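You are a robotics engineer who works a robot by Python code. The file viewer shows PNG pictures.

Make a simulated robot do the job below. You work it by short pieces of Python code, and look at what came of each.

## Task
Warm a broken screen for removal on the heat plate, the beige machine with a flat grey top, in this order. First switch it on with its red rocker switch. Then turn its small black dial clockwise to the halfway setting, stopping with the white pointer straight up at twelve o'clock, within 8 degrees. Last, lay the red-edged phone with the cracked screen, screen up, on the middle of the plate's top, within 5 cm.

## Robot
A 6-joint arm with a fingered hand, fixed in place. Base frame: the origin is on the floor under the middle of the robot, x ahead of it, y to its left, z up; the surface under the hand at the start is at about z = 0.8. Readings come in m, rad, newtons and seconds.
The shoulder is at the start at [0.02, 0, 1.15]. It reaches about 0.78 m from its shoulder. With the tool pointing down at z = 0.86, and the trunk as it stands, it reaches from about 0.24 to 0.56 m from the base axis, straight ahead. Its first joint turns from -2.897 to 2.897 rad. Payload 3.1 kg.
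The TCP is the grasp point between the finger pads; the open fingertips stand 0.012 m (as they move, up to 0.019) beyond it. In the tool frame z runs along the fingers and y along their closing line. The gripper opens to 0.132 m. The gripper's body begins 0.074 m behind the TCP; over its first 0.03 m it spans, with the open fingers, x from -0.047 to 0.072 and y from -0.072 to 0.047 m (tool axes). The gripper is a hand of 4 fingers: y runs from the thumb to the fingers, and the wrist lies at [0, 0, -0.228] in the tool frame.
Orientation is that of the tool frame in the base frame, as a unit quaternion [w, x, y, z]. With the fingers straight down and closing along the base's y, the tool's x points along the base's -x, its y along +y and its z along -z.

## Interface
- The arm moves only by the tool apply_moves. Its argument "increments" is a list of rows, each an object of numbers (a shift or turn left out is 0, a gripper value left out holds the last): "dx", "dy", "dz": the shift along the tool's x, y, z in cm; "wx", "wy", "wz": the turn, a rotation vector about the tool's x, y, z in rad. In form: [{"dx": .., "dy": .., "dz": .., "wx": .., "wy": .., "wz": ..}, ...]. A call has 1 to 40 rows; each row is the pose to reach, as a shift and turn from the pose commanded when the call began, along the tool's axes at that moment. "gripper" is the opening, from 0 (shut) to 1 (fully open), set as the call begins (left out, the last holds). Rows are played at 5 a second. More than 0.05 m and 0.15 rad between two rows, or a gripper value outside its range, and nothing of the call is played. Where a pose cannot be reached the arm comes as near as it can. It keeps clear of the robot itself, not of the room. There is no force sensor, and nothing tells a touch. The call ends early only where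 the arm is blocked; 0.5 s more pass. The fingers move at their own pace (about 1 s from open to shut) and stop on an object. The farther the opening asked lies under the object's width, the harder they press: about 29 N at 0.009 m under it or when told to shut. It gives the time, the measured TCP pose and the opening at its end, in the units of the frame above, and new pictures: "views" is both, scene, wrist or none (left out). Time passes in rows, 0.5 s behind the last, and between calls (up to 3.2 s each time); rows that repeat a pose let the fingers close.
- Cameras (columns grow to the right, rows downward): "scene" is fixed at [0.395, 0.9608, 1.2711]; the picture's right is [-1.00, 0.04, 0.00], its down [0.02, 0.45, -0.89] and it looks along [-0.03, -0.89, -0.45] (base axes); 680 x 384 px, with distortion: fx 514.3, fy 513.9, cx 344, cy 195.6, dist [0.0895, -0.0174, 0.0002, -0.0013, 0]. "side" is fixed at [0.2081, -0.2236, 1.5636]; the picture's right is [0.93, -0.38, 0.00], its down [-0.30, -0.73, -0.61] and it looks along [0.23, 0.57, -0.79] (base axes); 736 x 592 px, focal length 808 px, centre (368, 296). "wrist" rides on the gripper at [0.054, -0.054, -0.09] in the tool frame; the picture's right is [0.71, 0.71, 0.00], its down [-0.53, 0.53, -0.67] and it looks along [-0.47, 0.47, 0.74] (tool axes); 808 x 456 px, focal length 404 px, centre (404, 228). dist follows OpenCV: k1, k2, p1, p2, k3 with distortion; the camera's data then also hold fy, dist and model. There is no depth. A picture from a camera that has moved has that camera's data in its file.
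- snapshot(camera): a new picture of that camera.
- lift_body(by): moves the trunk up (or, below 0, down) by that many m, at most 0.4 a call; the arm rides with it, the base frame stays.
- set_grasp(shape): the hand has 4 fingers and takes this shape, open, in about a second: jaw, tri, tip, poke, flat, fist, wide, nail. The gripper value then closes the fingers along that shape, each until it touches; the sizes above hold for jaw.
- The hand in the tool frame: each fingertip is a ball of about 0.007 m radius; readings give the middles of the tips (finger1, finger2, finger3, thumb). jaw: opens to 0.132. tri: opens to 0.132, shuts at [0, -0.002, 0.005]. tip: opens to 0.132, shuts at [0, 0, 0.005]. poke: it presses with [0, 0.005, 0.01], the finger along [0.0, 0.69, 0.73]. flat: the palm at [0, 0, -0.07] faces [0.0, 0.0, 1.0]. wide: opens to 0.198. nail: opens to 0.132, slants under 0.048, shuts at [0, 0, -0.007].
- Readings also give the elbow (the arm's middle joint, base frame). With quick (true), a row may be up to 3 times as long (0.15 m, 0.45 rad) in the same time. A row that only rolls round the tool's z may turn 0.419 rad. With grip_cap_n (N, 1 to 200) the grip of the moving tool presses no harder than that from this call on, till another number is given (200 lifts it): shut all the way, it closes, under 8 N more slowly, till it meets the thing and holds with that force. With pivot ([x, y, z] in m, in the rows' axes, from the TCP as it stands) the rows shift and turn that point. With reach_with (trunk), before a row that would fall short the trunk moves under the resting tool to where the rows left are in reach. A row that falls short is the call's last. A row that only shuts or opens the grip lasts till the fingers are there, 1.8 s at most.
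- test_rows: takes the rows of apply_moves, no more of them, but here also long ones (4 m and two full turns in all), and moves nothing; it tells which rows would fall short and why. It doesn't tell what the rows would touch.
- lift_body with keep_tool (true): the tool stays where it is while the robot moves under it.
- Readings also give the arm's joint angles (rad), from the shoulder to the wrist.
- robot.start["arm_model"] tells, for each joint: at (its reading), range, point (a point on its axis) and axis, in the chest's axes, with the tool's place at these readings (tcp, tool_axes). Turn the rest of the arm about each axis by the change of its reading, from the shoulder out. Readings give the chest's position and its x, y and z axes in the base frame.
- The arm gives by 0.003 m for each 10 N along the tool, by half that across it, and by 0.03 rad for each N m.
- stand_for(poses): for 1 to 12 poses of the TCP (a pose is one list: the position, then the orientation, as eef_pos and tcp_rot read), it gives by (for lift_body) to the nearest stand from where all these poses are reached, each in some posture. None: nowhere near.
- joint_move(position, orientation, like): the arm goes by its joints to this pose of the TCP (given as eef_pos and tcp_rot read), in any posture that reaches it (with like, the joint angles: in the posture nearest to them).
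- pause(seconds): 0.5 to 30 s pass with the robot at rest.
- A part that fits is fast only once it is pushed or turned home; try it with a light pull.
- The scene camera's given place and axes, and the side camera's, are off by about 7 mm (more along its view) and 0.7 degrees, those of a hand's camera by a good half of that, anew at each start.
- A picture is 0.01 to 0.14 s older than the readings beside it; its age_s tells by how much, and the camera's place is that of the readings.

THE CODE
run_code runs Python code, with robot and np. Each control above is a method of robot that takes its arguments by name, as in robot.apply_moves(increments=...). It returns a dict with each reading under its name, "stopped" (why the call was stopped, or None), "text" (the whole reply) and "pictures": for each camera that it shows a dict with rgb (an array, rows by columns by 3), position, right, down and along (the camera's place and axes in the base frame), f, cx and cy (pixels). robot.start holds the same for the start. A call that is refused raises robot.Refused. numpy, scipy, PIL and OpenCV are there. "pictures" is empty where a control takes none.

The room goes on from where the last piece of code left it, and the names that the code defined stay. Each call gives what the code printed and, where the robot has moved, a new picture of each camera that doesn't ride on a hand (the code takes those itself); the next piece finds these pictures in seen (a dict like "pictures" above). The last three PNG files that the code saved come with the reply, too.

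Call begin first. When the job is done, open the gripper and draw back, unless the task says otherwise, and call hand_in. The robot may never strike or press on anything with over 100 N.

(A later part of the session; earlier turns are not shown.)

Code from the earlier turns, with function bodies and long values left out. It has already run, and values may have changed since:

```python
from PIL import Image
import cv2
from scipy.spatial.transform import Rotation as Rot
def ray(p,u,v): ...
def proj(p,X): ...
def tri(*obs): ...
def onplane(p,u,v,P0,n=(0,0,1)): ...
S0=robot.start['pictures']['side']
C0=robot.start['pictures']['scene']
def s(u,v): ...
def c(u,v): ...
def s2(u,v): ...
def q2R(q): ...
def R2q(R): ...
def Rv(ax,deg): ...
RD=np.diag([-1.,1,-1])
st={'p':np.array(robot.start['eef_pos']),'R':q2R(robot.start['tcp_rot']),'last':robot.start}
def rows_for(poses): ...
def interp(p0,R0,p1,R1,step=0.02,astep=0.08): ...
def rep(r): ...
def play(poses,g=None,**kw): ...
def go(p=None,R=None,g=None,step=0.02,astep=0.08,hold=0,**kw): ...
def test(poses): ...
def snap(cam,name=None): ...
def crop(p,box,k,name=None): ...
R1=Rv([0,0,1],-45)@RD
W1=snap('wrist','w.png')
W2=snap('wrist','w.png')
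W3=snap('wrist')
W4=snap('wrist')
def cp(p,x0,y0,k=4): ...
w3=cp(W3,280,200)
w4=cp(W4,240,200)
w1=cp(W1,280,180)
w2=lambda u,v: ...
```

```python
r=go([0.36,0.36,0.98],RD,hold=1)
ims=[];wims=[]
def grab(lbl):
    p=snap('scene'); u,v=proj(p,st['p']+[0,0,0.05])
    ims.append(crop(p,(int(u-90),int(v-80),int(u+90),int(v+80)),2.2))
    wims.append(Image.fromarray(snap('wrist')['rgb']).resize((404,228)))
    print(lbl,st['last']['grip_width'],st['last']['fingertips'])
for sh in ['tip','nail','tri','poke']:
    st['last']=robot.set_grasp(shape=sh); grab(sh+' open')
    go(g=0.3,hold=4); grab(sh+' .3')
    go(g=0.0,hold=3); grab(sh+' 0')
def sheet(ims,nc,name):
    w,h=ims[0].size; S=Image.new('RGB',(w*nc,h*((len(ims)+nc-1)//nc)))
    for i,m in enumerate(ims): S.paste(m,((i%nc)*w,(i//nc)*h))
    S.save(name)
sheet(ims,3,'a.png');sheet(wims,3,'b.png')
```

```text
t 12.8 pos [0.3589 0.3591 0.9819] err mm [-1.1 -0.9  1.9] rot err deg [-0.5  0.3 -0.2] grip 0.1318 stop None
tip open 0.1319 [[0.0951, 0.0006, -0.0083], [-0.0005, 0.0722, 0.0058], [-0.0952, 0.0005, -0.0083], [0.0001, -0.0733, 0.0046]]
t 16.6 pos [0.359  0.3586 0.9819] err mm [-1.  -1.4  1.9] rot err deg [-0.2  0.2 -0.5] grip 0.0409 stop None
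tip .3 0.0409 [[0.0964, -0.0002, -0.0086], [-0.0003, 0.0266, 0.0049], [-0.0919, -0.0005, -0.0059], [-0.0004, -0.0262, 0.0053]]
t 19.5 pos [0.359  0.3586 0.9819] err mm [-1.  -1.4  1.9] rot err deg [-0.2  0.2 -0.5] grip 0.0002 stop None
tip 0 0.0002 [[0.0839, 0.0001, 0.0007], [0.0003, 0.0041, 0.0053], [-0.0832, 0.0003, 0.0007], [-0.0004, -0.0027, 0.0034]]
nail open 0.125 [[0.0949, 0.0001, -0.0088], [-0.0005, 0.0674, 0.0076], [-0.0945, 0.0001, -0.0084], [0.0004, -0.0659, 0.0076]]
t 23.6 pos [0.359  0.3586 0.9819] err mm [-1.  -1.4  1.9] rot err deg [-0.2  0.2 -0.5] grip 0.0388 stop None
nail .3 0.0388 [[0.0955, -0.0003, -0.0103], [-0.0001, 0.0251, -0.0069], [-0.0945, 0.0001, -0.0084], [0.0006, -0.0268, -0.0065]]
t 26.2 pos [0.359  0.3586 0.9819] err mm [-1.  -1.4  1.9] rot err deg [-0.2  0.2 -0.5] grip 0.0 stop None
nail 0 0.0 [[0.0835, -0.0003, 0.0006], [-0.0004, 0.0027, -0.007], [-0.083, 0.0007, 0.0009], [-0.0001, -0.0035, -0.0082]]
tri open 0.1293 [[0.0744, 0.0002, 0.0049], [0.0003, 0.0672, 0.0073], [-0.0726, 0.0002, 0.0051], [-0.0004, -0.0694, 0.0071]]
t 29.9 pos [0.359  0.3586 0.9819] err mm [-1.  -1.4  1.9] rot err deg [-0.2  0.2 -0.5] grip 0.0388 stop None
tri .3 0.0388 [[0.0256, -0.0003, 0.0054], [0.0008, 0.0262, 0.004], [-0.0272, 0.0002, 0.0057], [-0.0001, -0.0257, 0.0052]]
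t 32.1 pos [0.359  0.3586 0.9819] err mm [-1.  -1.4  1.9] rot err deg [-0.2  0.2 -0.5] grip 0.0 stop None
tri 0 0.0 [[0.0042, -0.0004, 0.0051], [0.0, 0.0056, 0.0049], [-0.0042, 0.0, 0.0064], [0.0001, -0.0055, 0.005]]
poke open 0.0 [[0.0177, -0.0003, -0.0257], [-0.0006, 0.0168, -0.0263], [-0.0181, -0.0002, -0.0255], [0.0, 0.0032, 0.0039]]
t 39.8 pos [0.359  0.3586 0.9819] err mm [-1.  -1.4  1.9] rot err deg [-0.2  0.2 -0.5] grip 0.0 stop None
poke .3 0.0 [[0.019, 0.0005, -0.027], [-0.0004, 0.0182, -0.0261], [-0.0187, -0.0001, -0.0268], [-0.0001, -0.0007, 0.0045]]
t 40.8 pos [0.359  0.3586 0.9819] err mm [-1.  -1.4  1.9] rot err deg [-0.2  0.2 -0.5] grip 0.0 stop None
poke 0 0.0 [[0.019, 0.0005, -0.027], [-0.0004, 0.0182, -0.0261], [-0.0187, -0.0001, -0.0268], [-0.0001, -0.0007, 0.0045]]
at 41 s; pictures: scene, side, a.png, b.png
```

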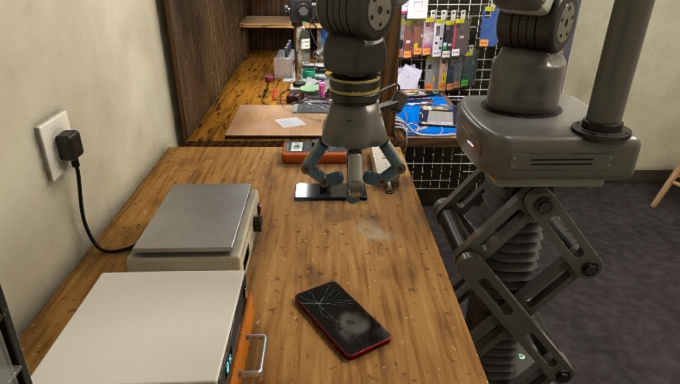

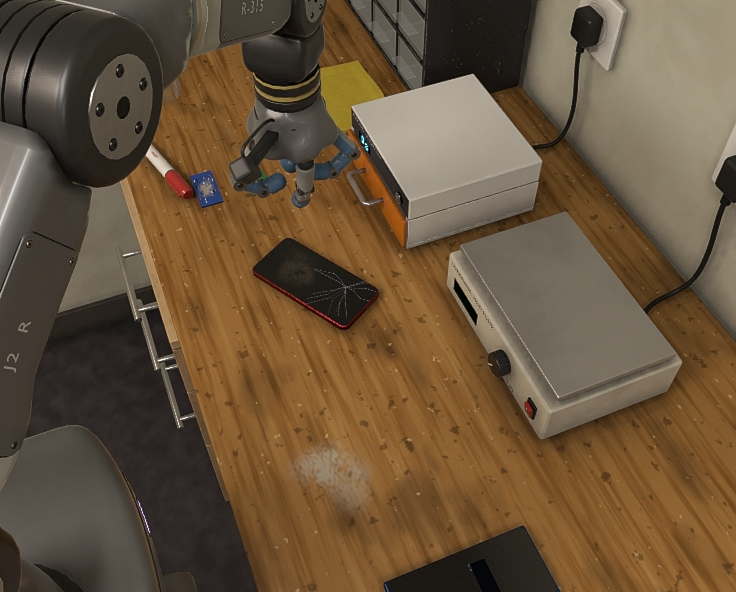

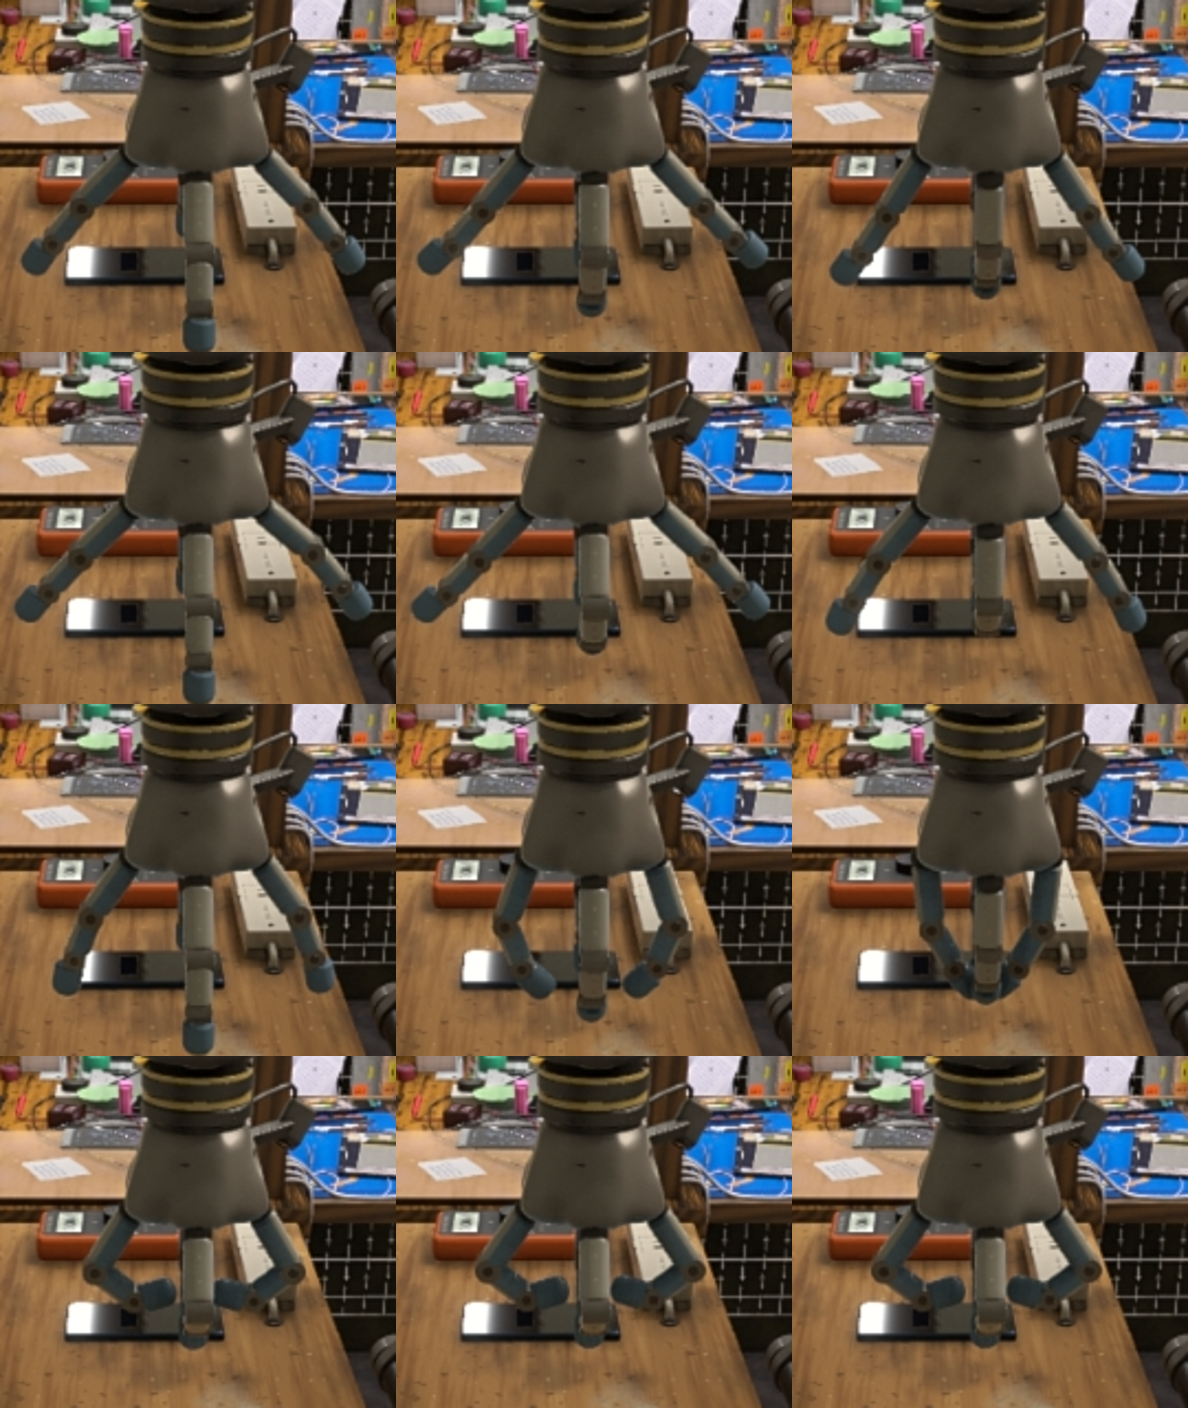

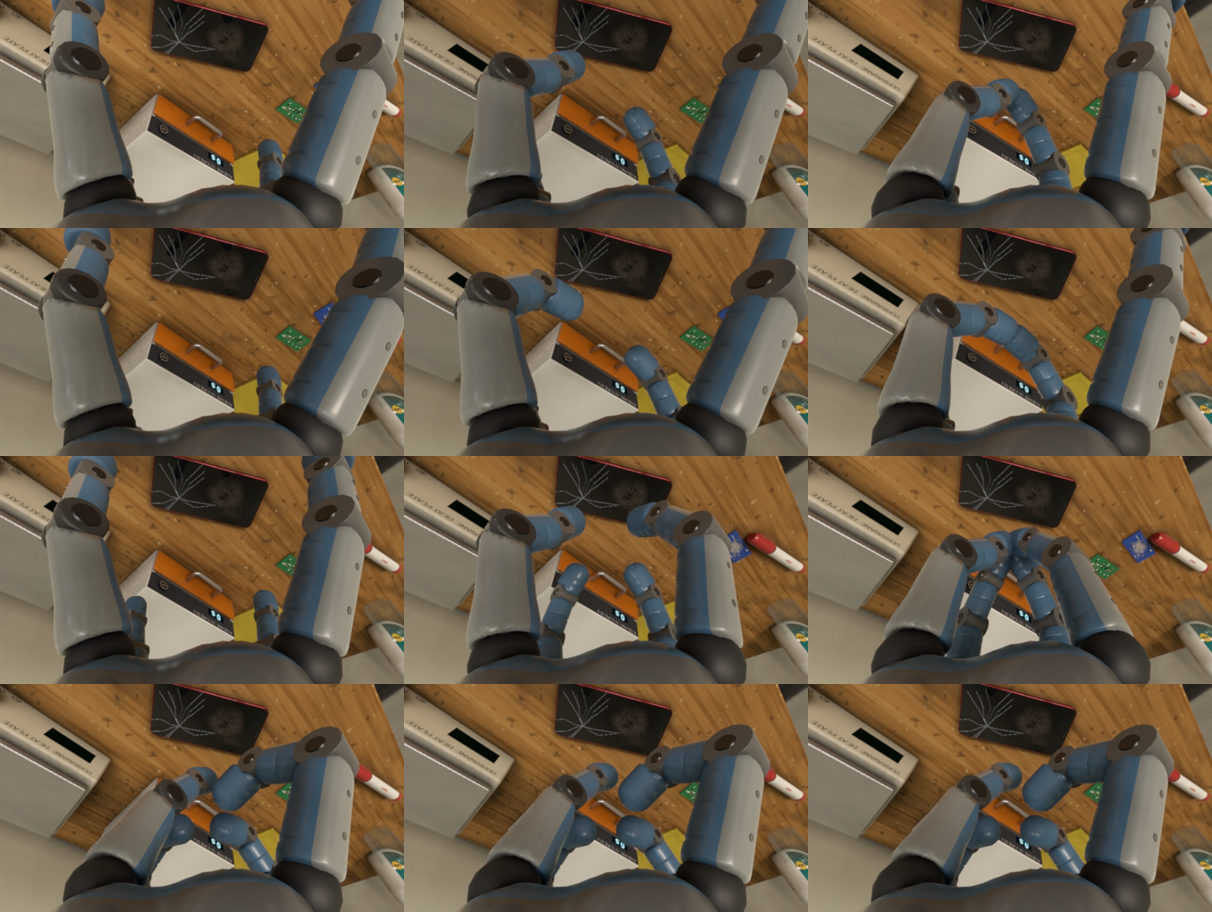

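```python
st['last']=robot.set_grasp(shape='jaw'); go(g=1.0,hold=2)
def wsnap(wait=1.0):
    r=robot.pause(seconds=wait); st['last']=r
    p=snap('wrist'); p['tp']=np.array(r['eef_pos']); p['tR']=q2R(r['tcp_rot']); p['tips']=np.array(r['fingertips']); return p
views=[]
cal=[([0.40,0.30,0.92],Rv([0,0,1],0)@RD),
([0.40,0.26,0.90],Rv([0,0,1],-90)@RD),
([0.42,0.24,0.88],Rv([0,0,1],-75)@RD),
([0.42,0.24,0.95],Rv([0,0,1],-135)@RD),
([0.42,0.15,0.87],R1),
([0.40,0.15,0.99],R1),
([0.43,0.15,0.90],Rv([0,1,0],20)@R1),
([0.42,0.15,0.88],Rv([0,1,0],-15)@R1),
([0.42,0.09,0.88],Rv([0,0,1],-10)@RD),
([0.42,0.12,0.95],Rv([0,0,1],40)@RD)]
for p,R in cal:
    go(p,R); views.append(wsnap())
sheet([Image.fromarray(v['rgb']).resize((404,228)) for v in views],3,'a.png')
```

```text
t 42.5 pos [0.359  0.3586 0.9819] err mm [-1.  -1.4  1.9] rot err deg [-0.2  0.2 -0.5] grip 0.1318 stop None
t 43.9 pos [0.401  0.2974 0.9216] err mm [ 1.  -2.6  1.6] rot err deg [-0.2  0.2 -0.5] grip 0.1318 stop None
t 49.2 pos [0.3994 0.2586 0.9019] err mm [-0.6 -1.4  1.9] rot err deg [ 0.1  0.1 -0. ] grip 0.1318 stop None
t 51.5 pos [0.4209 0.2393 0.8811] err mm [ 0.9 -0.7  1.1] rot err deg [ 0.   0.  -0.3] grip 0.1318 stop None
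t 55.6 pos [0.4203 0.2397 0.9518] err mm [ 0.3 -0.3  1.8] rot err deg [-0.1  0.1 -0.3] grip 0.1318 stop None
t 60.9 pos [0.42   0.1492 0.8708] err mm [ 0.  -0.8  0.8] rot err deg [-0.   0.3 -0.3] grip 0.1318 stop None
t 63.7 pos [0.3998 0.1482 0.9932] err mm [-0.2 -1.8  3.2] rot err deg [-0.2  0.2 -0.3] grip 0.1318 stop None
t 66.2 pos [0.4308 0.1493 0.9022] err mm [ 0.8 -0.7  2.2] rot err deg [-0.1  0.2 -0. ] grip 0.1318 stop None
t 69.2 pos [0.4184 0.1501 0.8821] err mm [-1.6  0.1  2.1] rot err deg [-0.1 -0.  -0.2] grip 0.1318 stop None
t 72.4 pos [0.4191 0.089  0.8819] err mm [-0.9 -1.   1.9] rot err deg [ 0.2  0.2 -0.1] grip 0.1318 stop None
t 76.0 pos [0.4193 0.1202 0.9525] err mm [-0.7  0.2  2.5] rot err deg [-0.1  0.1 -0.2] grip 0.1318 stop None
at 77 s; pictures: scene, side, a.png
```

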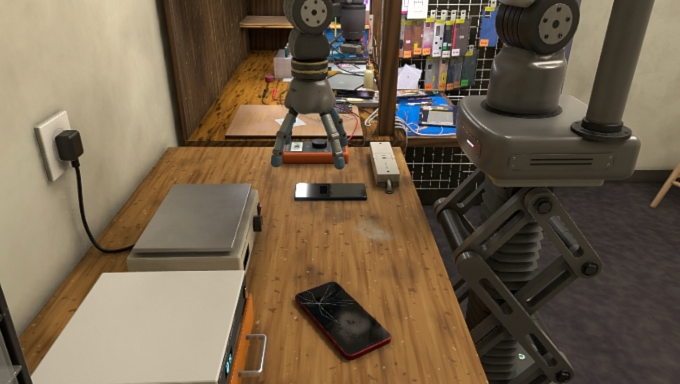

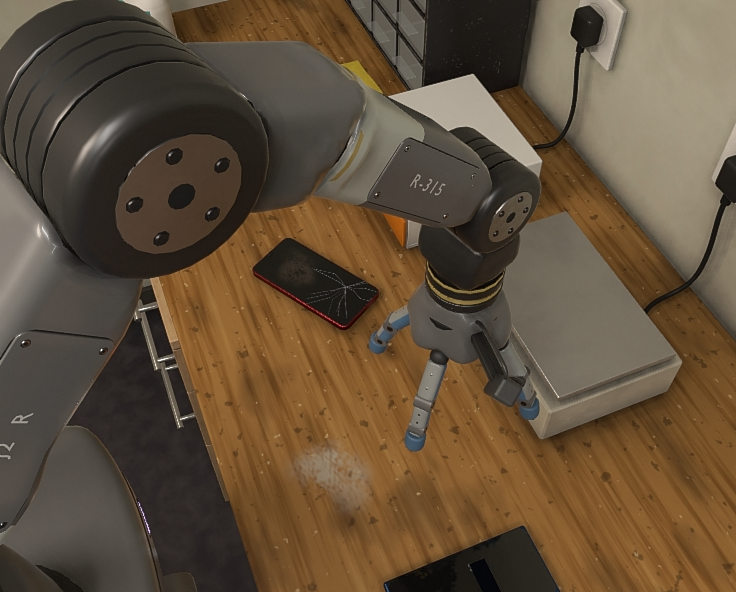

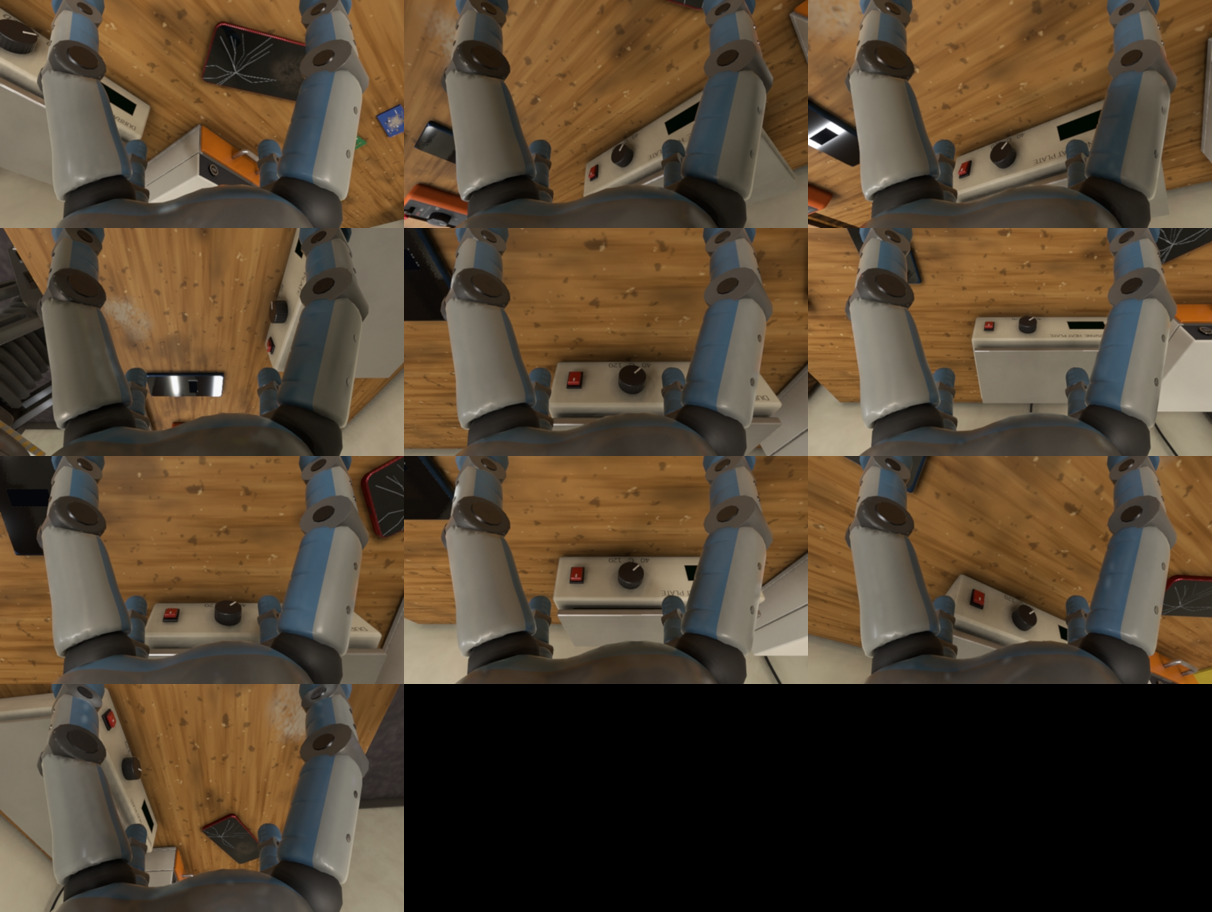

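```python
from scipy.optimize import least_squares
def projN(p,X):
    d=X-p['position']; z=d@p['along']; x=d@p['right']/z; y=d@p['down']/z
    if 'dist' in p:
        k1,k2,p1,p2,k3=p['dist']; r2=x*x+y*y; s_=1+k1*r2+k2*r2*r2+k3*r2**3
        x,y=x*s_+2*p1*x*y+p2*(r2+2*x*x), y*s_+p1*(r2+2*y*y)+2*p2*x*y
    return np.stack([p['cx']+p['f']*x,p['cy']+p.get('fy',p['f'])*y],-1)
def backN(p,uv,z):
    if 'dist' in p:
        K=np.array([[p['f'],0,p['cx']],[0,p.get('fy',p['f']),p['cy']],[0,0,1]])
        xy=cv2.undistortPoints(uv.reshape(-1,1,2).astype(float),K,np.array(p['dist']))[:,0]
    else: xy=(uv-[p['cx'],p['cy']])/p['f']
    d=p['along']+xy[:,:1]*p['right']+xy[:,1:]*p['down']
    return p['position']+d*((z-p['position'][2])/d[:,2])[:,None]
def corr(p,x):
    q=dict(p); C=np.stack([p['right'],p['down'],p['along']],1)
    q['position']=p['position']+C@x[:3]; C2=C@Rot.from_rotvec(x[3:6]).as_matrix()
    q['right'],q['down'],q['along']=C2.T; return q
hm=np.ones((456,808),np.uint8)
for poly in [[(100,0),(220,0),(222,150),(262,275),(300,280),(305,456),(100,456),(70,160)],[(590,0),(712,0),(742,170),(700,456),(510,456),(510,280),(565,275),(592,150)],[(100,456),(130,400),(300,390),(450,365),(600,380),(690,456)]]:
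    cv2.fillPoly(hm,[np.array(poly)],0)
res=0.0007; gx=np.arange(0.24,0.56,res); gy=np.arange(-0.05,0.60,res)
GX,GY=np.meshgrid(gx,gy)
def rect(p,z,wr):
    X=np.stack([GX,GY,np.full_like(GX,z)],-1); uv=projN(p,X).astype(np.float32)
    front=((X-p['position'])@p['along'])>0.05
    im=cv2.remap(p['rgb'],uv[...,0],uv[...,1],cv2.INTER_CUBIC)
    m=cv2.remap(hm if wr else np.ones(p['rgb'].shape[:2],np.uint8),uv[...,0],uv[...,1],cv2.INTER_NEAREST)*front
    hsv=cv2.cvtColor(cv2.GaussianBlur(im,(0,0),3),cv2.COLOR_RGB2HSV)
    m=m*((hsv[...,0]>8)&(hsv[...,0]<24)&(hsv[...,1]>100)&(GX<0.515))
    g=np.log(im.astype(np.float32).sum(2)+10); g=cv2.GaussianBlur(g,(0,0),1.2)-cv2.GaussianBlur(g,(0,0),6)
    return g,cv2.erode(m.astype(np.uint8),np.ones((5,5),np.uint8)),im
cams=views+[S0,C0]; nW=len(views)
def cc(i,x): return corr(cams[i],x[:6] if i<nW else (x[7:13] if i==nW else x[13:19]))
def matches(x,S):
    cs=[cc(i,x) for i in range(len(cams))]; RR=[rect(c_,x[6],i<nW) for i,c_ in enumerate(cs)]
    M=[];H=22
    for i in range(nW):
        gi,mi,_=RR[i]; me=cv2.erode(mi,np.ones((2*H+1,2*H+1),np.uint8))
        pts=cv2.goodFeaturesToTrack(gi,40,0.05,20,mask=me,blockSize=9)
        if pts is None: continue
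        for j in range(i+1,len(cams)):
            gj,mj,_=RR[j]; A=[];B=[]
            for u,v in pts[:,0].astype(int):
                if min(u,v)<H+S or u>=gi.shape[1]-H-S or v>=gi.shape[0]-H-S: continue
                if mj[v-H:v+H+1,u-H:u+H+1].mean()<0.97: continue
                r=cv2.matchTemplate(gj[v-H-S:v+H+S+1,u-H-S:u+H+S+1],gi[v-H:v+H+1,u-H:u+H+1],cv2.TM_CCOEFF_NORMED)
                _,mx,_,(a,b)=cv2.minMaxLoc(r)
                if mx<0.7 or min(a,b)==0 or max(a,b)==2*S: continue
                da=.5*(r[b,a-1]-r[b,a+1])/(r[b,a-1]-2*mx+r[b,a+1]); db=.5*(r[b-1,a]-r[b+1,a])/(r[b-1,a]-2*mx+r[b+1,a])
                A.append([gx[u],gy[v],x[6]]);B.append([gx[u]+(a-S+da)*res,gy[v]+(b-S+db)*res,x[6]])
            if A: M.append((i,j,projN(cs[i],np.array(A)),projN(cs[j],np.array(B))))
    return M
def resid(x,M):
    cs=[cc(i,x) for i in range(len(cams))]
    r=[((backN(cs[i],a,x[6])-backN(cs[j],b,x[6]))[:,:2]*1000/np.sqrt(max(1,len(a)/5))).ravel() for i,j,a,b in M]
    pr=np.r_[x[:3]/0.004,x[3:6]/0.008,x[7:10]/0.007,x[10:13]/0.012,x[13:16]/0.007,x[16:19]/0.012]*0.7
    return np.concatenate(r+[pr])
xc=np.zeros(19);xc[6]=0.787
for S in (28,10):
    M=matches(xc,S); o=least_squares(resid,xc,args=(M,),loss='soft_l1',f_scale=1.0,x_scale=0.005); xc=o.x
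    print(len(M),sum(len(m[2]) for m in M),np.median(abs(o.fun)),xc)
cs=[cc(i,xc) for i in range(len(cams))]
for i,j,a,b in M: print(i,j,len(a),np.median((backN(cs[i],a,xc[6])-backN(cs[j],b,xc[6]))[:,:2]*1000,0).round(1),end=' | ')
```

```text
61 1137 0.15258315924305826 [-0.0004  0.0068 -0.0051  0.0047  0.0006  0.0009  0.8007 -0.002  -0.0069
  0.      0.0037 -0.0066  0.0049  0.001  -0.006   0.001   0.0091  0.003
 -0.009 ]
61 1065 0.14446875290038982 [-0.0003  0.0068 -0.005   0.0049  0.0002  0.0009  0.8007 -0.0018 -0.0065
  0.0001  0.0041 -0.0068  0.005   0.001  -0.0062  0.0009  0.0089  0.003
 -0.0088]
0 1 4 [ 0.5 -1.1] | 0 2 4 [ 0.2 -0.7] | 0 5 1 [ 0.1 -0.5] | 0 8 1 [-0.  -0.6] | 0 9 14 [ 0.3 -0.8] | 0 10 14 [ 0.1 -0.4] | 0 11 13 [ 0.1 -0.4] | 1 2 15 [-0.5  0.9] | 1 3 17 [-0.8  0.6] | 1 4 11 [-0.1  1. ] | 1 5 14 [-0.5  1.3] | 1 6 14 [-0.6  1. ] | 1 7 10 [-0.7  0.4] | 1 8 10 [-0.5  0.7] | 1 9 22 [-0.1  0.2] | 1 10 23 [-0.3  0.6] | 1 11 23 [-0.3  0.6] | 2 3 14 [-0.2 -0.3] | 2 4 10 [ 0.5 -0.4] | 2 5 13 [0.1 0.2] | 2 6 12 [-0. -0.] | 2 7 9 [-0.1 -0.9] | 2 8 9 [ 0.3 -0.5] | 2 9 18 [ 0.4 -0.6] | 2 10 18 [ 0.2 -0.3] | 2 11 18 [ 0.2 -0.1] | 3 4 14 [ 0.7 -0. ] | 3 5 20 [0.4 0.6] | 3 6 22 [0.2 0.3] | 3 7 12 [ 0.2 -0.5] | 3 8 17 [ 0.4 -0.2] | 3 9 26 [ 0.6 -0.3] | 3 10 40 [ 0.3 -0.1] | 3 11 40 [ 0.3 -0.1] | 4 5 16 [-0.3  0.6] | 4 6 16 [-0.5  0.3] | 4 7 13 [-0.5 -0.5] | 4 8 15 [-0.3 -0.2] | 4 9 13 [-0.1 -0.3] | 4 10 16 [-0.3 -0.1] | 4 11 16 [-0.3 -0.1] | 5 6 20 [-0.1 -0.4] | 5 7 16 [-0.2 -1.1] | 5 8 22 [ 0.  -0.9] | 5 9 20 [ 0.2 -0.8] | 5 10 28 [ 0.  -0.6] | 5 11 28 [ 0.  -0.6] | 6 7 16 [-0.  -0.8] | 6 8 21 [ 0.2 -0.5] | 6 9 20 [ 0.4 -0.6] | 6 10 26 [ 0.2 -0.3] | 6 11 26 [ 0.2 -0.3] | 7 8 15 [0.3 0.2] | 7 9 13 [0.5 0.2] | 7 10 15 [0.2 0.4] | 7 11 15 [0.2 0.5] | 8 9 15 [ 0.1 -0.1] |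 8 10 23 [-0.   0.2] | 8 11 22 [0.  0.2] | 9 10 39 [-0.2  0.3] | 9 11 38 [-0.2  0.3] |
at 77 s; pictures: none, as the robot has not moved
```

```python
from PIL import ImageDraw
def CW(p): return corr(p,xc[:6])
def CS(p): return corr(p,xc[7:13])
def CC(p): return corr(p,xc[13:19])
def mark(p,pts,box,k,rad=None,p2=None):
    im=crop(p,box,k); d=ImageDraw.Draw(im)
    for pp,col in ((p,'lime'),(p2,'red')):
        if pp is None: continue
        for X in pts:
            u,v=(proj(pp,X)+.5-np.array(box[:2]))*k
            rr=3 if rad is None else k*pp['f']*rad/((X-pp['position'])@pp['along'])
            d.ellipse([u-rr,v-rr,u+rr,v+rr],outline=col)
    return im
v=views[-1]; T=v['tp']+v['tips']@v['tR'].T
sc=snap('scene');sd=snap('side')
mark(CC(sc),T,(255,120,365,185),10,0.007,sc).save('a.png')
mark(CS(sd),T,(350,310,560,465),5,0.007,sd).save('b.png')
mark(CW(v),T,(200,230,620,380),3,0.007,v).save('c.png')
def F(o): return (CW(o[0]),)+o[1:]
print('I',*tri(F(w3(569,381)),F(w1(208,205)),F(w2(765,192))))
print('dial c',*tri(F(w4(720,351)),F(w1(525,179)),F(w2(296,220))))
for n,a,b in [('FL',(122,183),(528,350)),('BR',(985,618),(297,97)),('dial',(258,660),(645,255))]:
    print(n,*tri((CS(S0),)+s(*a)[1:],(CC(C0),)+c(*b)[1:]))
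```

```text
I [0.5121 0.1145 0.8408] [0.0003, 0.0003, 0.0004]
dial c [0.5059 0.1748 0.8407] [0.0011, 0.0005, 0.0008]
FL [0.5313 0.3132 0.877 ] [0.0001, 0.0001]
BR [0.6691 0.0945 0.8773] [0.0002, 0.0002]
dial [0.5072 0.1749 0.8385] [0.0003, 0.0003]
at 77 s; pictures: a.png, b.png, c.png
```

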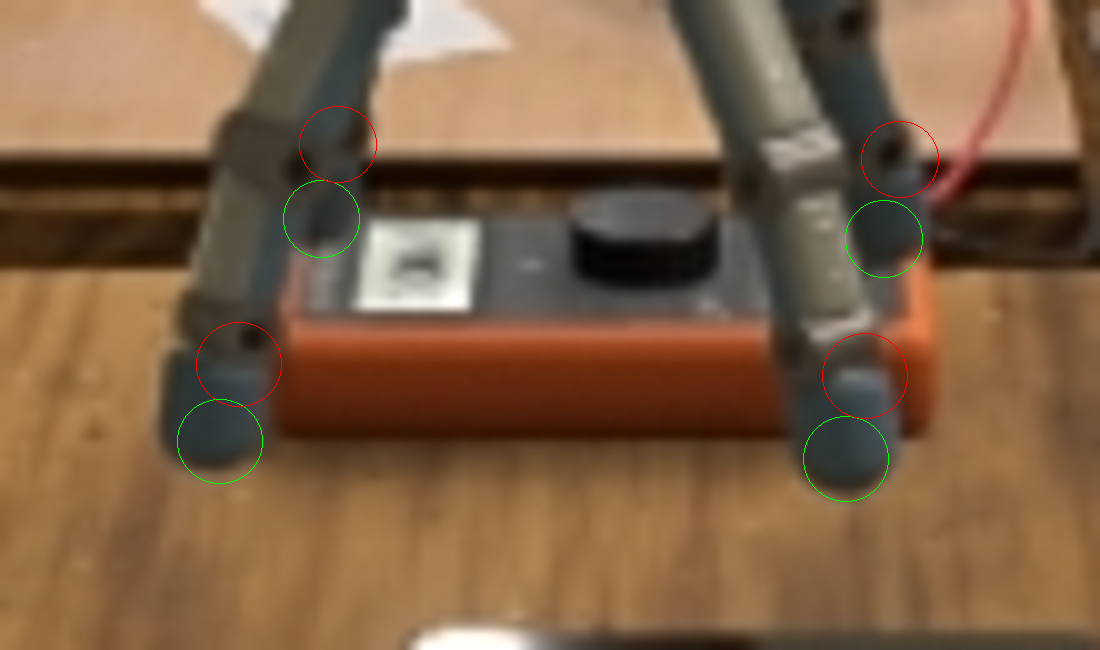

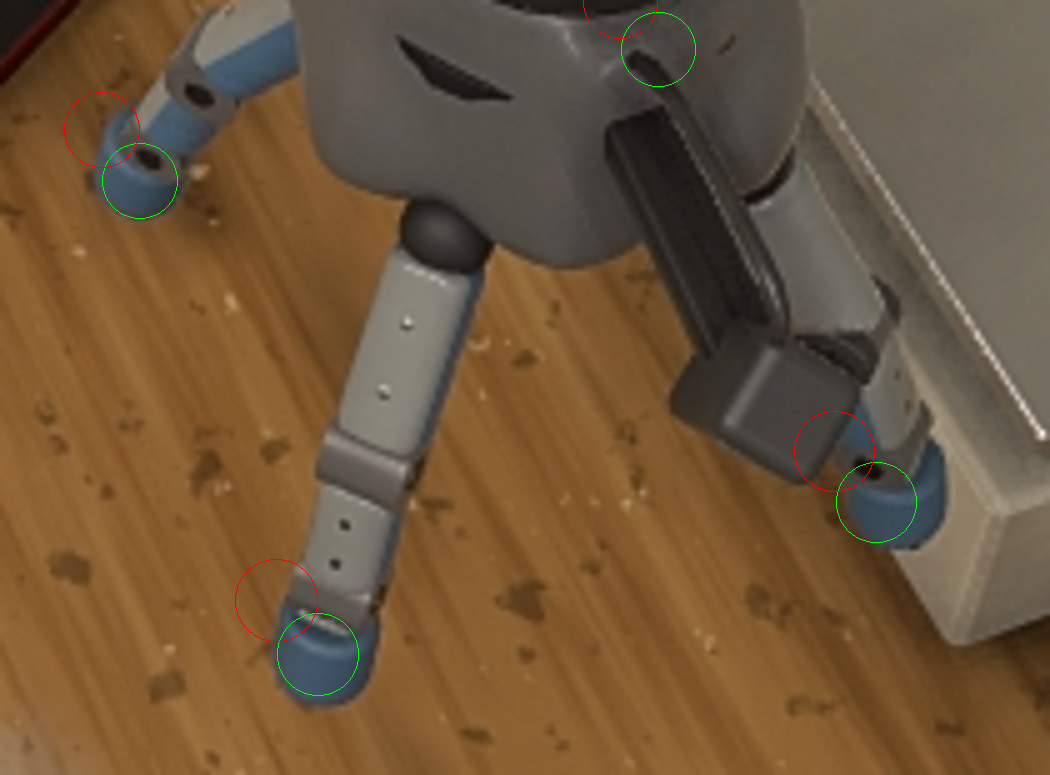

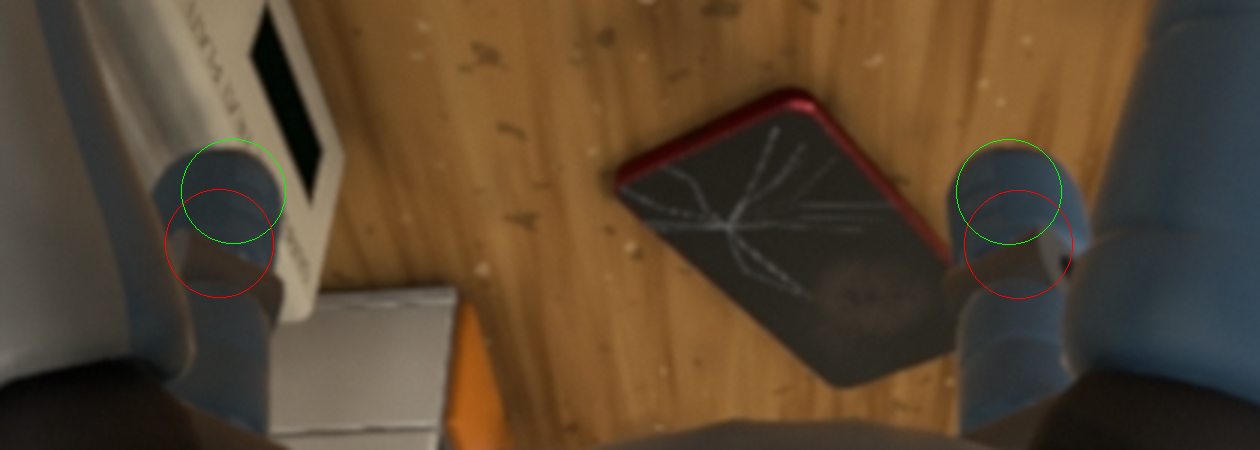

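```python
def rectx(p,x,yc,zc,half=0.025,res=0.000125):
    n=int(2*half/res); a=(np.arange(n)-n/2+.5)*res
    Y,Z=np.meshgrid(yc-a,zc-a); X=np.stack([np.full_like(Y,x),Y,Z],-1)
    uv=projN(p,X).astype(np.float32)
    im=Image.fromarray(np.clip(255*(cv2.remap(p['rgb'],uv[...,0],uv[...,1],cv2.INTER_CUBIC)/255.)**0.7,0,255).astype(np.uint8))
    d=ImageDraw.Draw(im); d.line([n/2,0,n/2,n],fill='lime'); d.line([0,n/2,n,n/2],fill='lime')
    r=0.015/res; d.ellipse([n/2-r,n/2-r,n/2+r,n/2+r],outline='yellow')
    return im
L=[CW(W2),CW(W4),CW(views[4]),CW(views[2]),CW(views[7]),CW(views[8]),CW(views[5]),CS(S0),CW(views[1])]
sheet([rectx(p,0.507,0.175,0.839) for p in L],3,'a.png')
L=[CW(W2),CW(W3),CW(views[4]),CW(views[2]),CW(views[7]),CW(views[8]),CW(views[5]),CS(S0),CW(views[1])]
sheet([rectx(p,0.514,0.115,0.839) for p in L],3,'b.png')
```

```text
at 77 s; pictures: a.png, b.png
```

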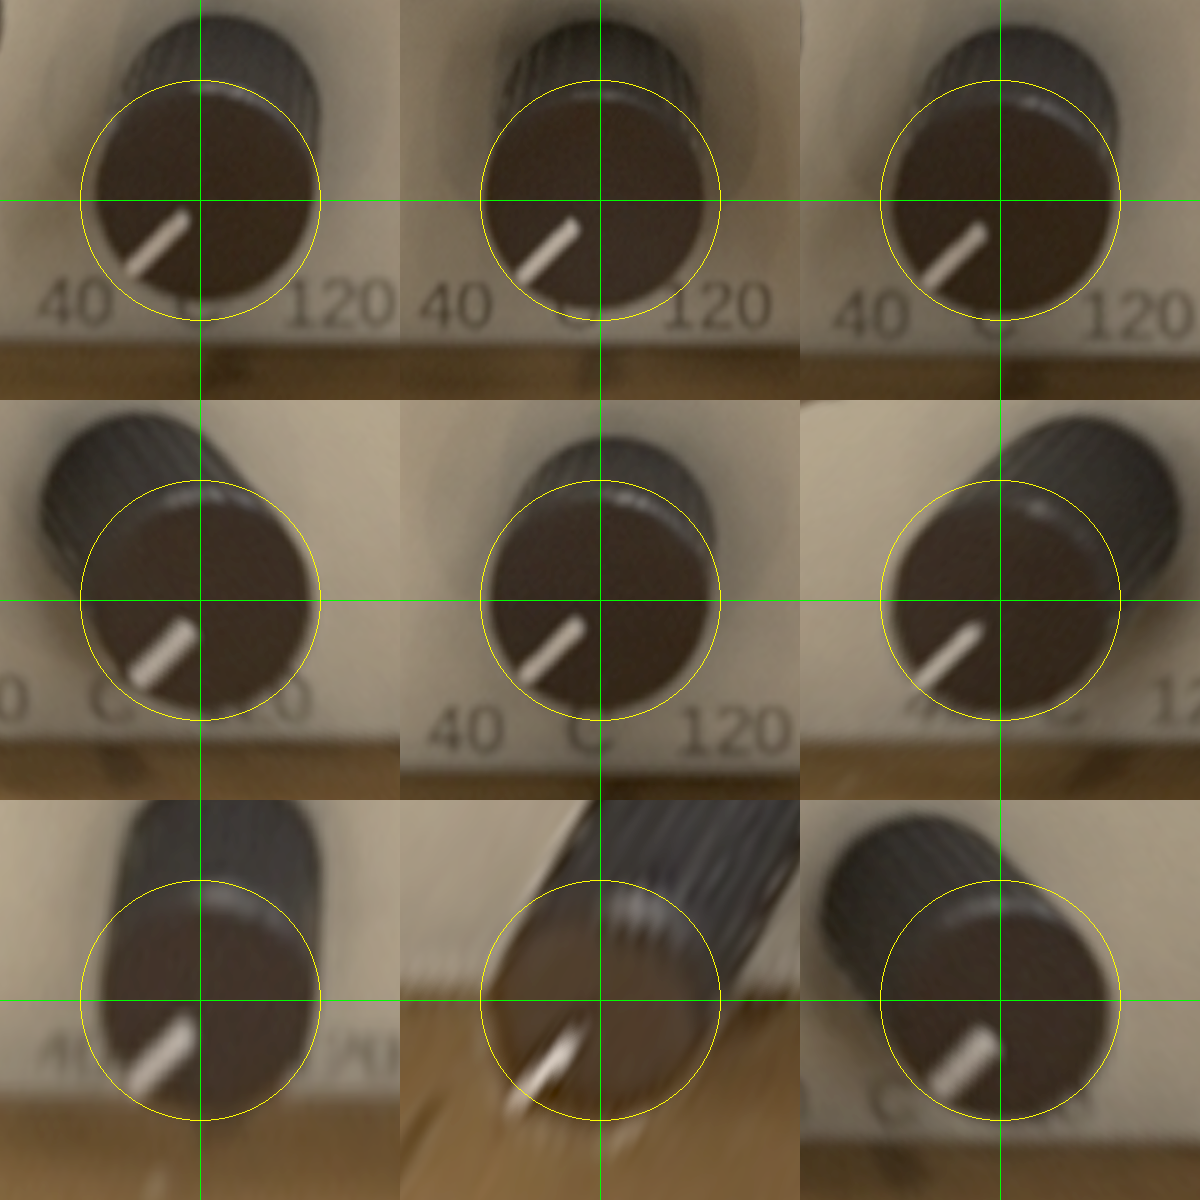

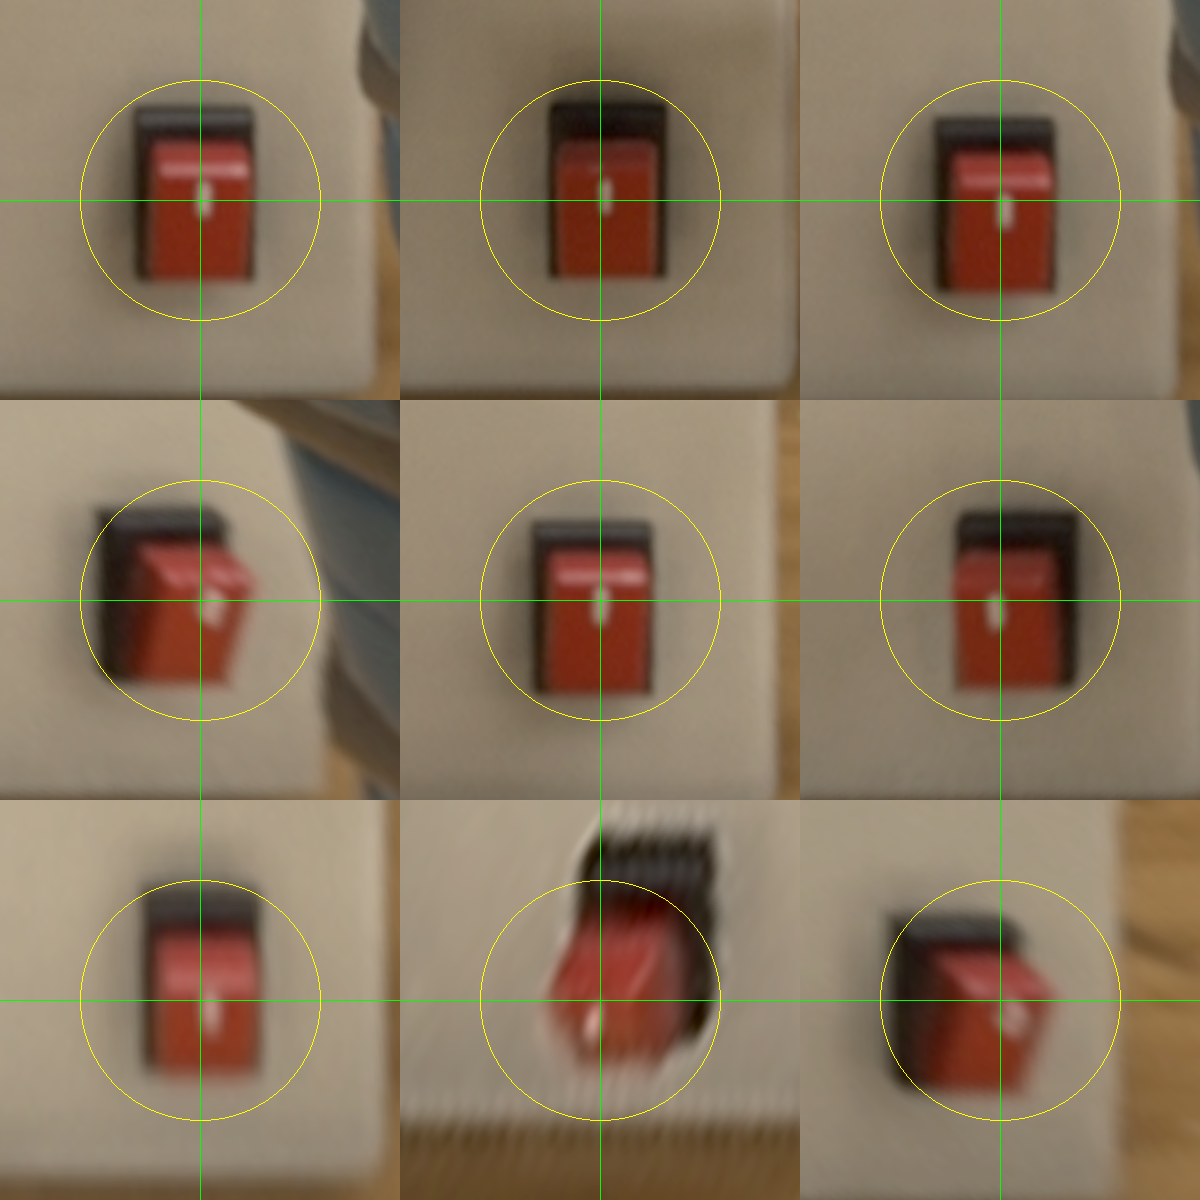

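```python
AM=robot.start['arm_model']; idx=[0,1,3,4,5,6]
def fk(q,chest):
    R=np.eye(3);t=np.zeros(3);pts=[]
    for i in idx:
        a=np.array(AM['axis'][i]);p=np.array(AM['point'][i]); pts.append(R@p+t+chest)
        Ri=Rot.from_rotvec(a/np.linalg.norm(a)*(q[i]-AM['at'][i])).as_matrix()
        t=t+R@(p-Ri@p); R=R@Ri
    return R@np.array(AM['tcp'])+t+chest, R@Rot.from_matrix(np.array(AM['tool_axes']).T).as_matrix(), pts
def ik(p,R,q0,chest):
    q=np.array(q0,float)
    def f(x):
        q[idx]=x; pp,RR,_=fk(q,chest); return np.r_[pp-p,0.2*Rot.from_matrix(RR@R.T).as_rotvec()]
    o=least_squares(f,np.array(q0)[idx]); q[idx]=o.x; return q.copy(),np.linalg.norm(o.fun)
L_=st['last']; ch=np.array(L_['chest position']); q=np.array(L_['joint angles'])
print(fk(q,ch)[0],L_['eef_pos'],q)
def Rpoke(al): return Rv([0,1,0],-(90-al))@Rv([0,0,1],-90)@RD
for dz in (0,0.1,-0.15):
    print('dz',dz); qq=q.copy()
    path=interp(st['p'],st['R'],[0.44,0.115,0.92],Rpoke(90),0.05,0.3)+interp([0.44,0.115,0.92],Rpoke(90),[0.46,0.115,0.86],Rpoke(40),0.05,0.2)+[(np.array([0.51,0.115,0.84]),Rpoke(40))]
    for p,R in path:
        qq,e=ik(p,R,qq,ch+[0,0,dz]); print(p,qq.round(2),round(e,4))
```

```text
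[0.4189 0.1175 0.9531] [0.4192, 0.1201, 0.9524] [-0.29   0.672  0.     1.663 -0.002  0.806 -1.972]
dz 0
[0.4225 0.1194 0.9462] [-0.29  0.7   0.    1.64 -0.    0.8  -1.69] 0.0
[0.425  0.1187 0.9425] [-0.29  0.71  0.    1.63 -0.    0.8  -1.41] 0.0
[0.4275 0.1181 0.9387] [-0.29  0.73  0.    1.62 -0.    0.79 -1.13] 0.0
[0.43   0.1175 0.935 ] [-0.28  0.74  0.    1.61 -0.    0.79 -0.85] 0.0
[0.4325 0.1169 0.9313] [-0.28  0.76  0.    1.59 -0.    0.79 -0.57] 0.0
[0.435  0.1163 0.9275] [-0.28  0.77  0.    1.58 -0.    0.79 -0.29] 0.0
[0.4375 0.1156 0.9238] [-0.27  0.79  0.    1.57 -0.    0.78 -0.01] 0.0
[0.44  0.115 0.92 ] [-0.27  0.8   0.    1.55 -0.    0.78  0.27] 0.0
[0.444 0.115 0.908] [-0.29  0.75  0.    1.75 -0.11  0.48  0.39] 0.0
[0.448 0.115 0.896] [-0.32  0.74  0.    1.9  -0.58  0.2   0.87] 0.0
[0.452 0.115 0.884] [-0.35  0.77  0.    2.03 -2.27  0.23  2.59] 0.0
[0.456 0.115 0.872] [-0.38  0.85  0.    2.1  -2.64  0.53  3.  ] 0.0
[0.46  0.115 0.86 ] [-0.41  0.98  0.    2.13 -2.71  0.84  3.12] 0.0
[0.51  0.115 0.84 ] [-0.35  1.09  0.    1.89 -2.73  0.72  3.05] 0.0
dz 0.1
[0.4225 0.1194 0.9462] [-0.29  0.95  0.    1.61 -0.    0.58 -1.69] 0.0
[0.425  0.1187 0.9425] [-0.29  0.97  0.    1.59 -0.    0.58 -1.41] 0.0
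[0.4275 0.1181 0.9387] [-0.29  0.98  0.    1.57 -0.    0.58 -1.13] 0.0
[0.43   0.1175 0.935 ] [-0.28  1.    0.    1.56 -0.    0.59 -0.85] 0.0
[0.4325 0.1169 0.9313] [-0.28  1.02  0.    1.54 -0.    0.59 -0.57] 0.0
[0.435  0.1163 0.9275] [-0.28  1.03  0.    1.52 -0.    0.59 -0.29] 0.0
[0.4375 0.1156 0.9238] [-0.27  1.05  0.    1.5  -0.    0.59 -0.01] 0.0
[0.44  0.115 0.92 ] [-0.27  1.07  0.    1.48 -0.    0.59  0.27] 0.0
[0.444 0.115 0.908] [-0.29  1.04  0.    1.66 -0.18  0.29  0.47] 0.0
[0.448 0.115 0.896] [-0.32  1.05  0.    1.79 -1.79  0.11  2.09] 0.0
[0.452 0.115 0.884] [-0.35  1.11  0.    1.87 -2.65  0.37  2.98] 0.0
[0.456 0.115 0.872] [-0.38  1.21  0.    1.9  -2.74  0.67  3.12] 0.0
[0.46  0.115 0.86 ] [-0.41  1.34  0.    1.87 -2.75  0.94  3.17] 0.0
[0.51  0.115 0.84 ] [-0.35  1.44  0.    1.61 -2.76  0.78  3.09] 0.0
dz -0.15
[0.4225 0.1194 0.9462] [-0.29  0.47  0.    1.43 -0.    1.24 -1.69] 0.0
[0.425  0.1187 0.9425] [-0.29  0.48  0.    1.43 -0.    1.23 -1.41] 0.0
[0.4275 0.1181 0.9387] [-0.29  0.49  0.    1.43 -0.    1.23 -1.13] 0.0
[0.43   0.1175 0.935 ] [-0.28  0.5   0.    1.42 -0.    1.22 -0.85] 0.0
[0.4325 0.1169 0.9313] [-0.28  0.51  0.    1.42 -0.    1.21 -0.57] 0.0
[0.435  0.1163 0.9275] [-0.28  0.53  0.    1.41 -0.    1.21 -0.29] 0.0
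[0.4375 0.1156 0.9238] [-0.27  0.54  0.    1.41 -0.    1.2  -0.01] 0.0
[0.44  0.115 0.92 ] [-0.27  0.55  0.    1.4  -0.    1.19  0.27] 0.0
[0.444 0.115 0.908] [-0.29  0.44  0.    1.63 -0.07  0.9   0.33] 0.0
[0.448 0.115 0.896] [-0.32  0.37  0.    1.83 -0.19  0.61  0.46] 0.0
[0.452 0.115 0.884] [-0.35  0.34  0.    2.01 -0.55  0.34  0.83] 0.0
[0.456 0.115 0.872] [-0.38  0.35  0.    2.16 -1.71  0.25  2.01] 0.0
[0.46  0.115 0.86 ] [-0.41  0.42  0.    2.28 -2.43  0.49  2.76] 0.0
[0.51  0.115 0.84 ] [-0.35  0.59  0.    2.07 -2.47  0.44  2.75] 0.0
at 77 s; pictures: none, as the robot has not moved
```

```python
def jm(p,R,like=None):
    a=dict(position=[float(x) for x in p],orientation=R2q(R))
    if like is not None: a['like']=[float(x) for x in like]
    r=robot.joint_move(**a); st['p']=np.array(p,float); st['R']=R; rep(r); print(r['joint angles'],r['elbow'],r['chest position']); return r
st['last']=robot.set_grasp(shape='poke')
go([0.42,0.115,0.99],Rpoke(90),astep=0.14)
RP=Rpoke(40)
qq,e=ik(np.array([0.46,0.115,0.97]),RP,[-0.41,0.6,0,2.1,0.43,-0.7,0],ch); print(qq,e)
r=jm([0.46,0.115,0.97],RP,qq)
```

```text
t 82.6 pos [0.4205 0.1154 0.9931] err mm [0.5 0.4 3.1] rot err deg [-0.1  0.1 -0.2] grip 0.0 stop None
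[-0.4135  0.5647  0.      2.2676  0.5795 -0.599  -0.2218] 3.2073946377893485e-14
t 84.7 pos [0.4607 0.1152 0.9689] err mm [ 0.7  0.2 -1.1] rot err deg [-0.1 -0.1  0. ] grip 0.0 stop None
[-0.407, 0.56, 0.0, 2.276, 0.564, -0.602, -0.211] [0.1817, 0.0689, 1.3656] [0.0005, 0.0007, 1.1486]
at 85 s; pictures: scene, side
```

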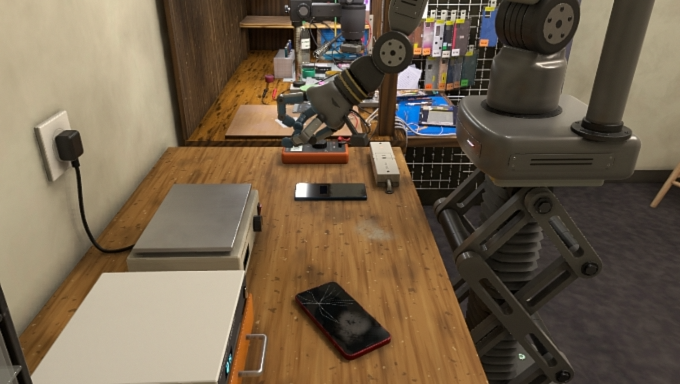

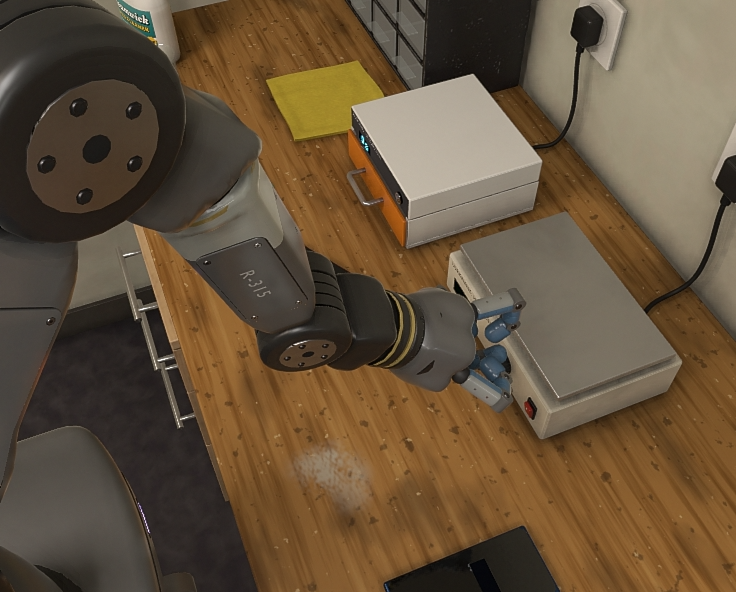

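```python
def tipsW(r=None):
    r=r or st['last']; return np.array(r['eef_pos'])+np.array(r['fingertips'])@q2R(r['tcp_rot']).T
def look(X,names=('a.png','b.png','w.png'),half=50,k=8):
    w=wsnap(0.6); T=tipsW(); sc=CC(snap('scene')); sd=CS(snap('side'))
    out=[]
    for p,h in ((sc,half),(sd,int(half*1.4))):
        u,v=proj(p,np.array(X)); out.append(mark(p,T,(int(u-h*1.3),int(v-h),int(u-h*1.3)+int(2.6*h),int(v-h)+2*h),k*half/h,0.007))
    out[0].save(names[0]); out[1].save(names[1])
    mark(CW(w),T,(150,40,660,400),2.2,0.007).save(names[2]); print('tips',T); return w
print(st['last']['fingertips'])
off=RP@np.array(st['last']['fingertips'][3]); print(off)
go(np.array([0.47,0.1145,0.875])-off,RP)
go(np.array([0.487,0.1145,0.840])-off,RP,step=0.008)
w=look([0.49,0.115,0.85])
```

```text
[[0.0199, 0.0, -0.027], [0.0001, 0.019, -0.0269], [-0.0189, -0.0001, -0.0265], [-0.0007, -0.0007, 0.0049]]
[ 0.0033 -0.0007 -0.0037]
t 86.1 pos [0.4668 0.116  0.8791] err mm [0.1 0.8 0.4] rot err deg [-0.1  0.1  0.1] grip 0.0 stop None
t 87.5 pos [0.484  0.1157 0.8435] err mm [ 0.3  0.5 -0.2] rot err deg [0.1 0.1 0. ] grip 0.0 stop None
tips [[0.463  0.1356 0.8611]
 [0.4753 0.1158 0.8756]
 [0.4634 0.0968 0.8607]
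 [0.487  0.115  0.84  ]]
at 88 s; pictures: scene, side, a.png, b.png, w.png
```

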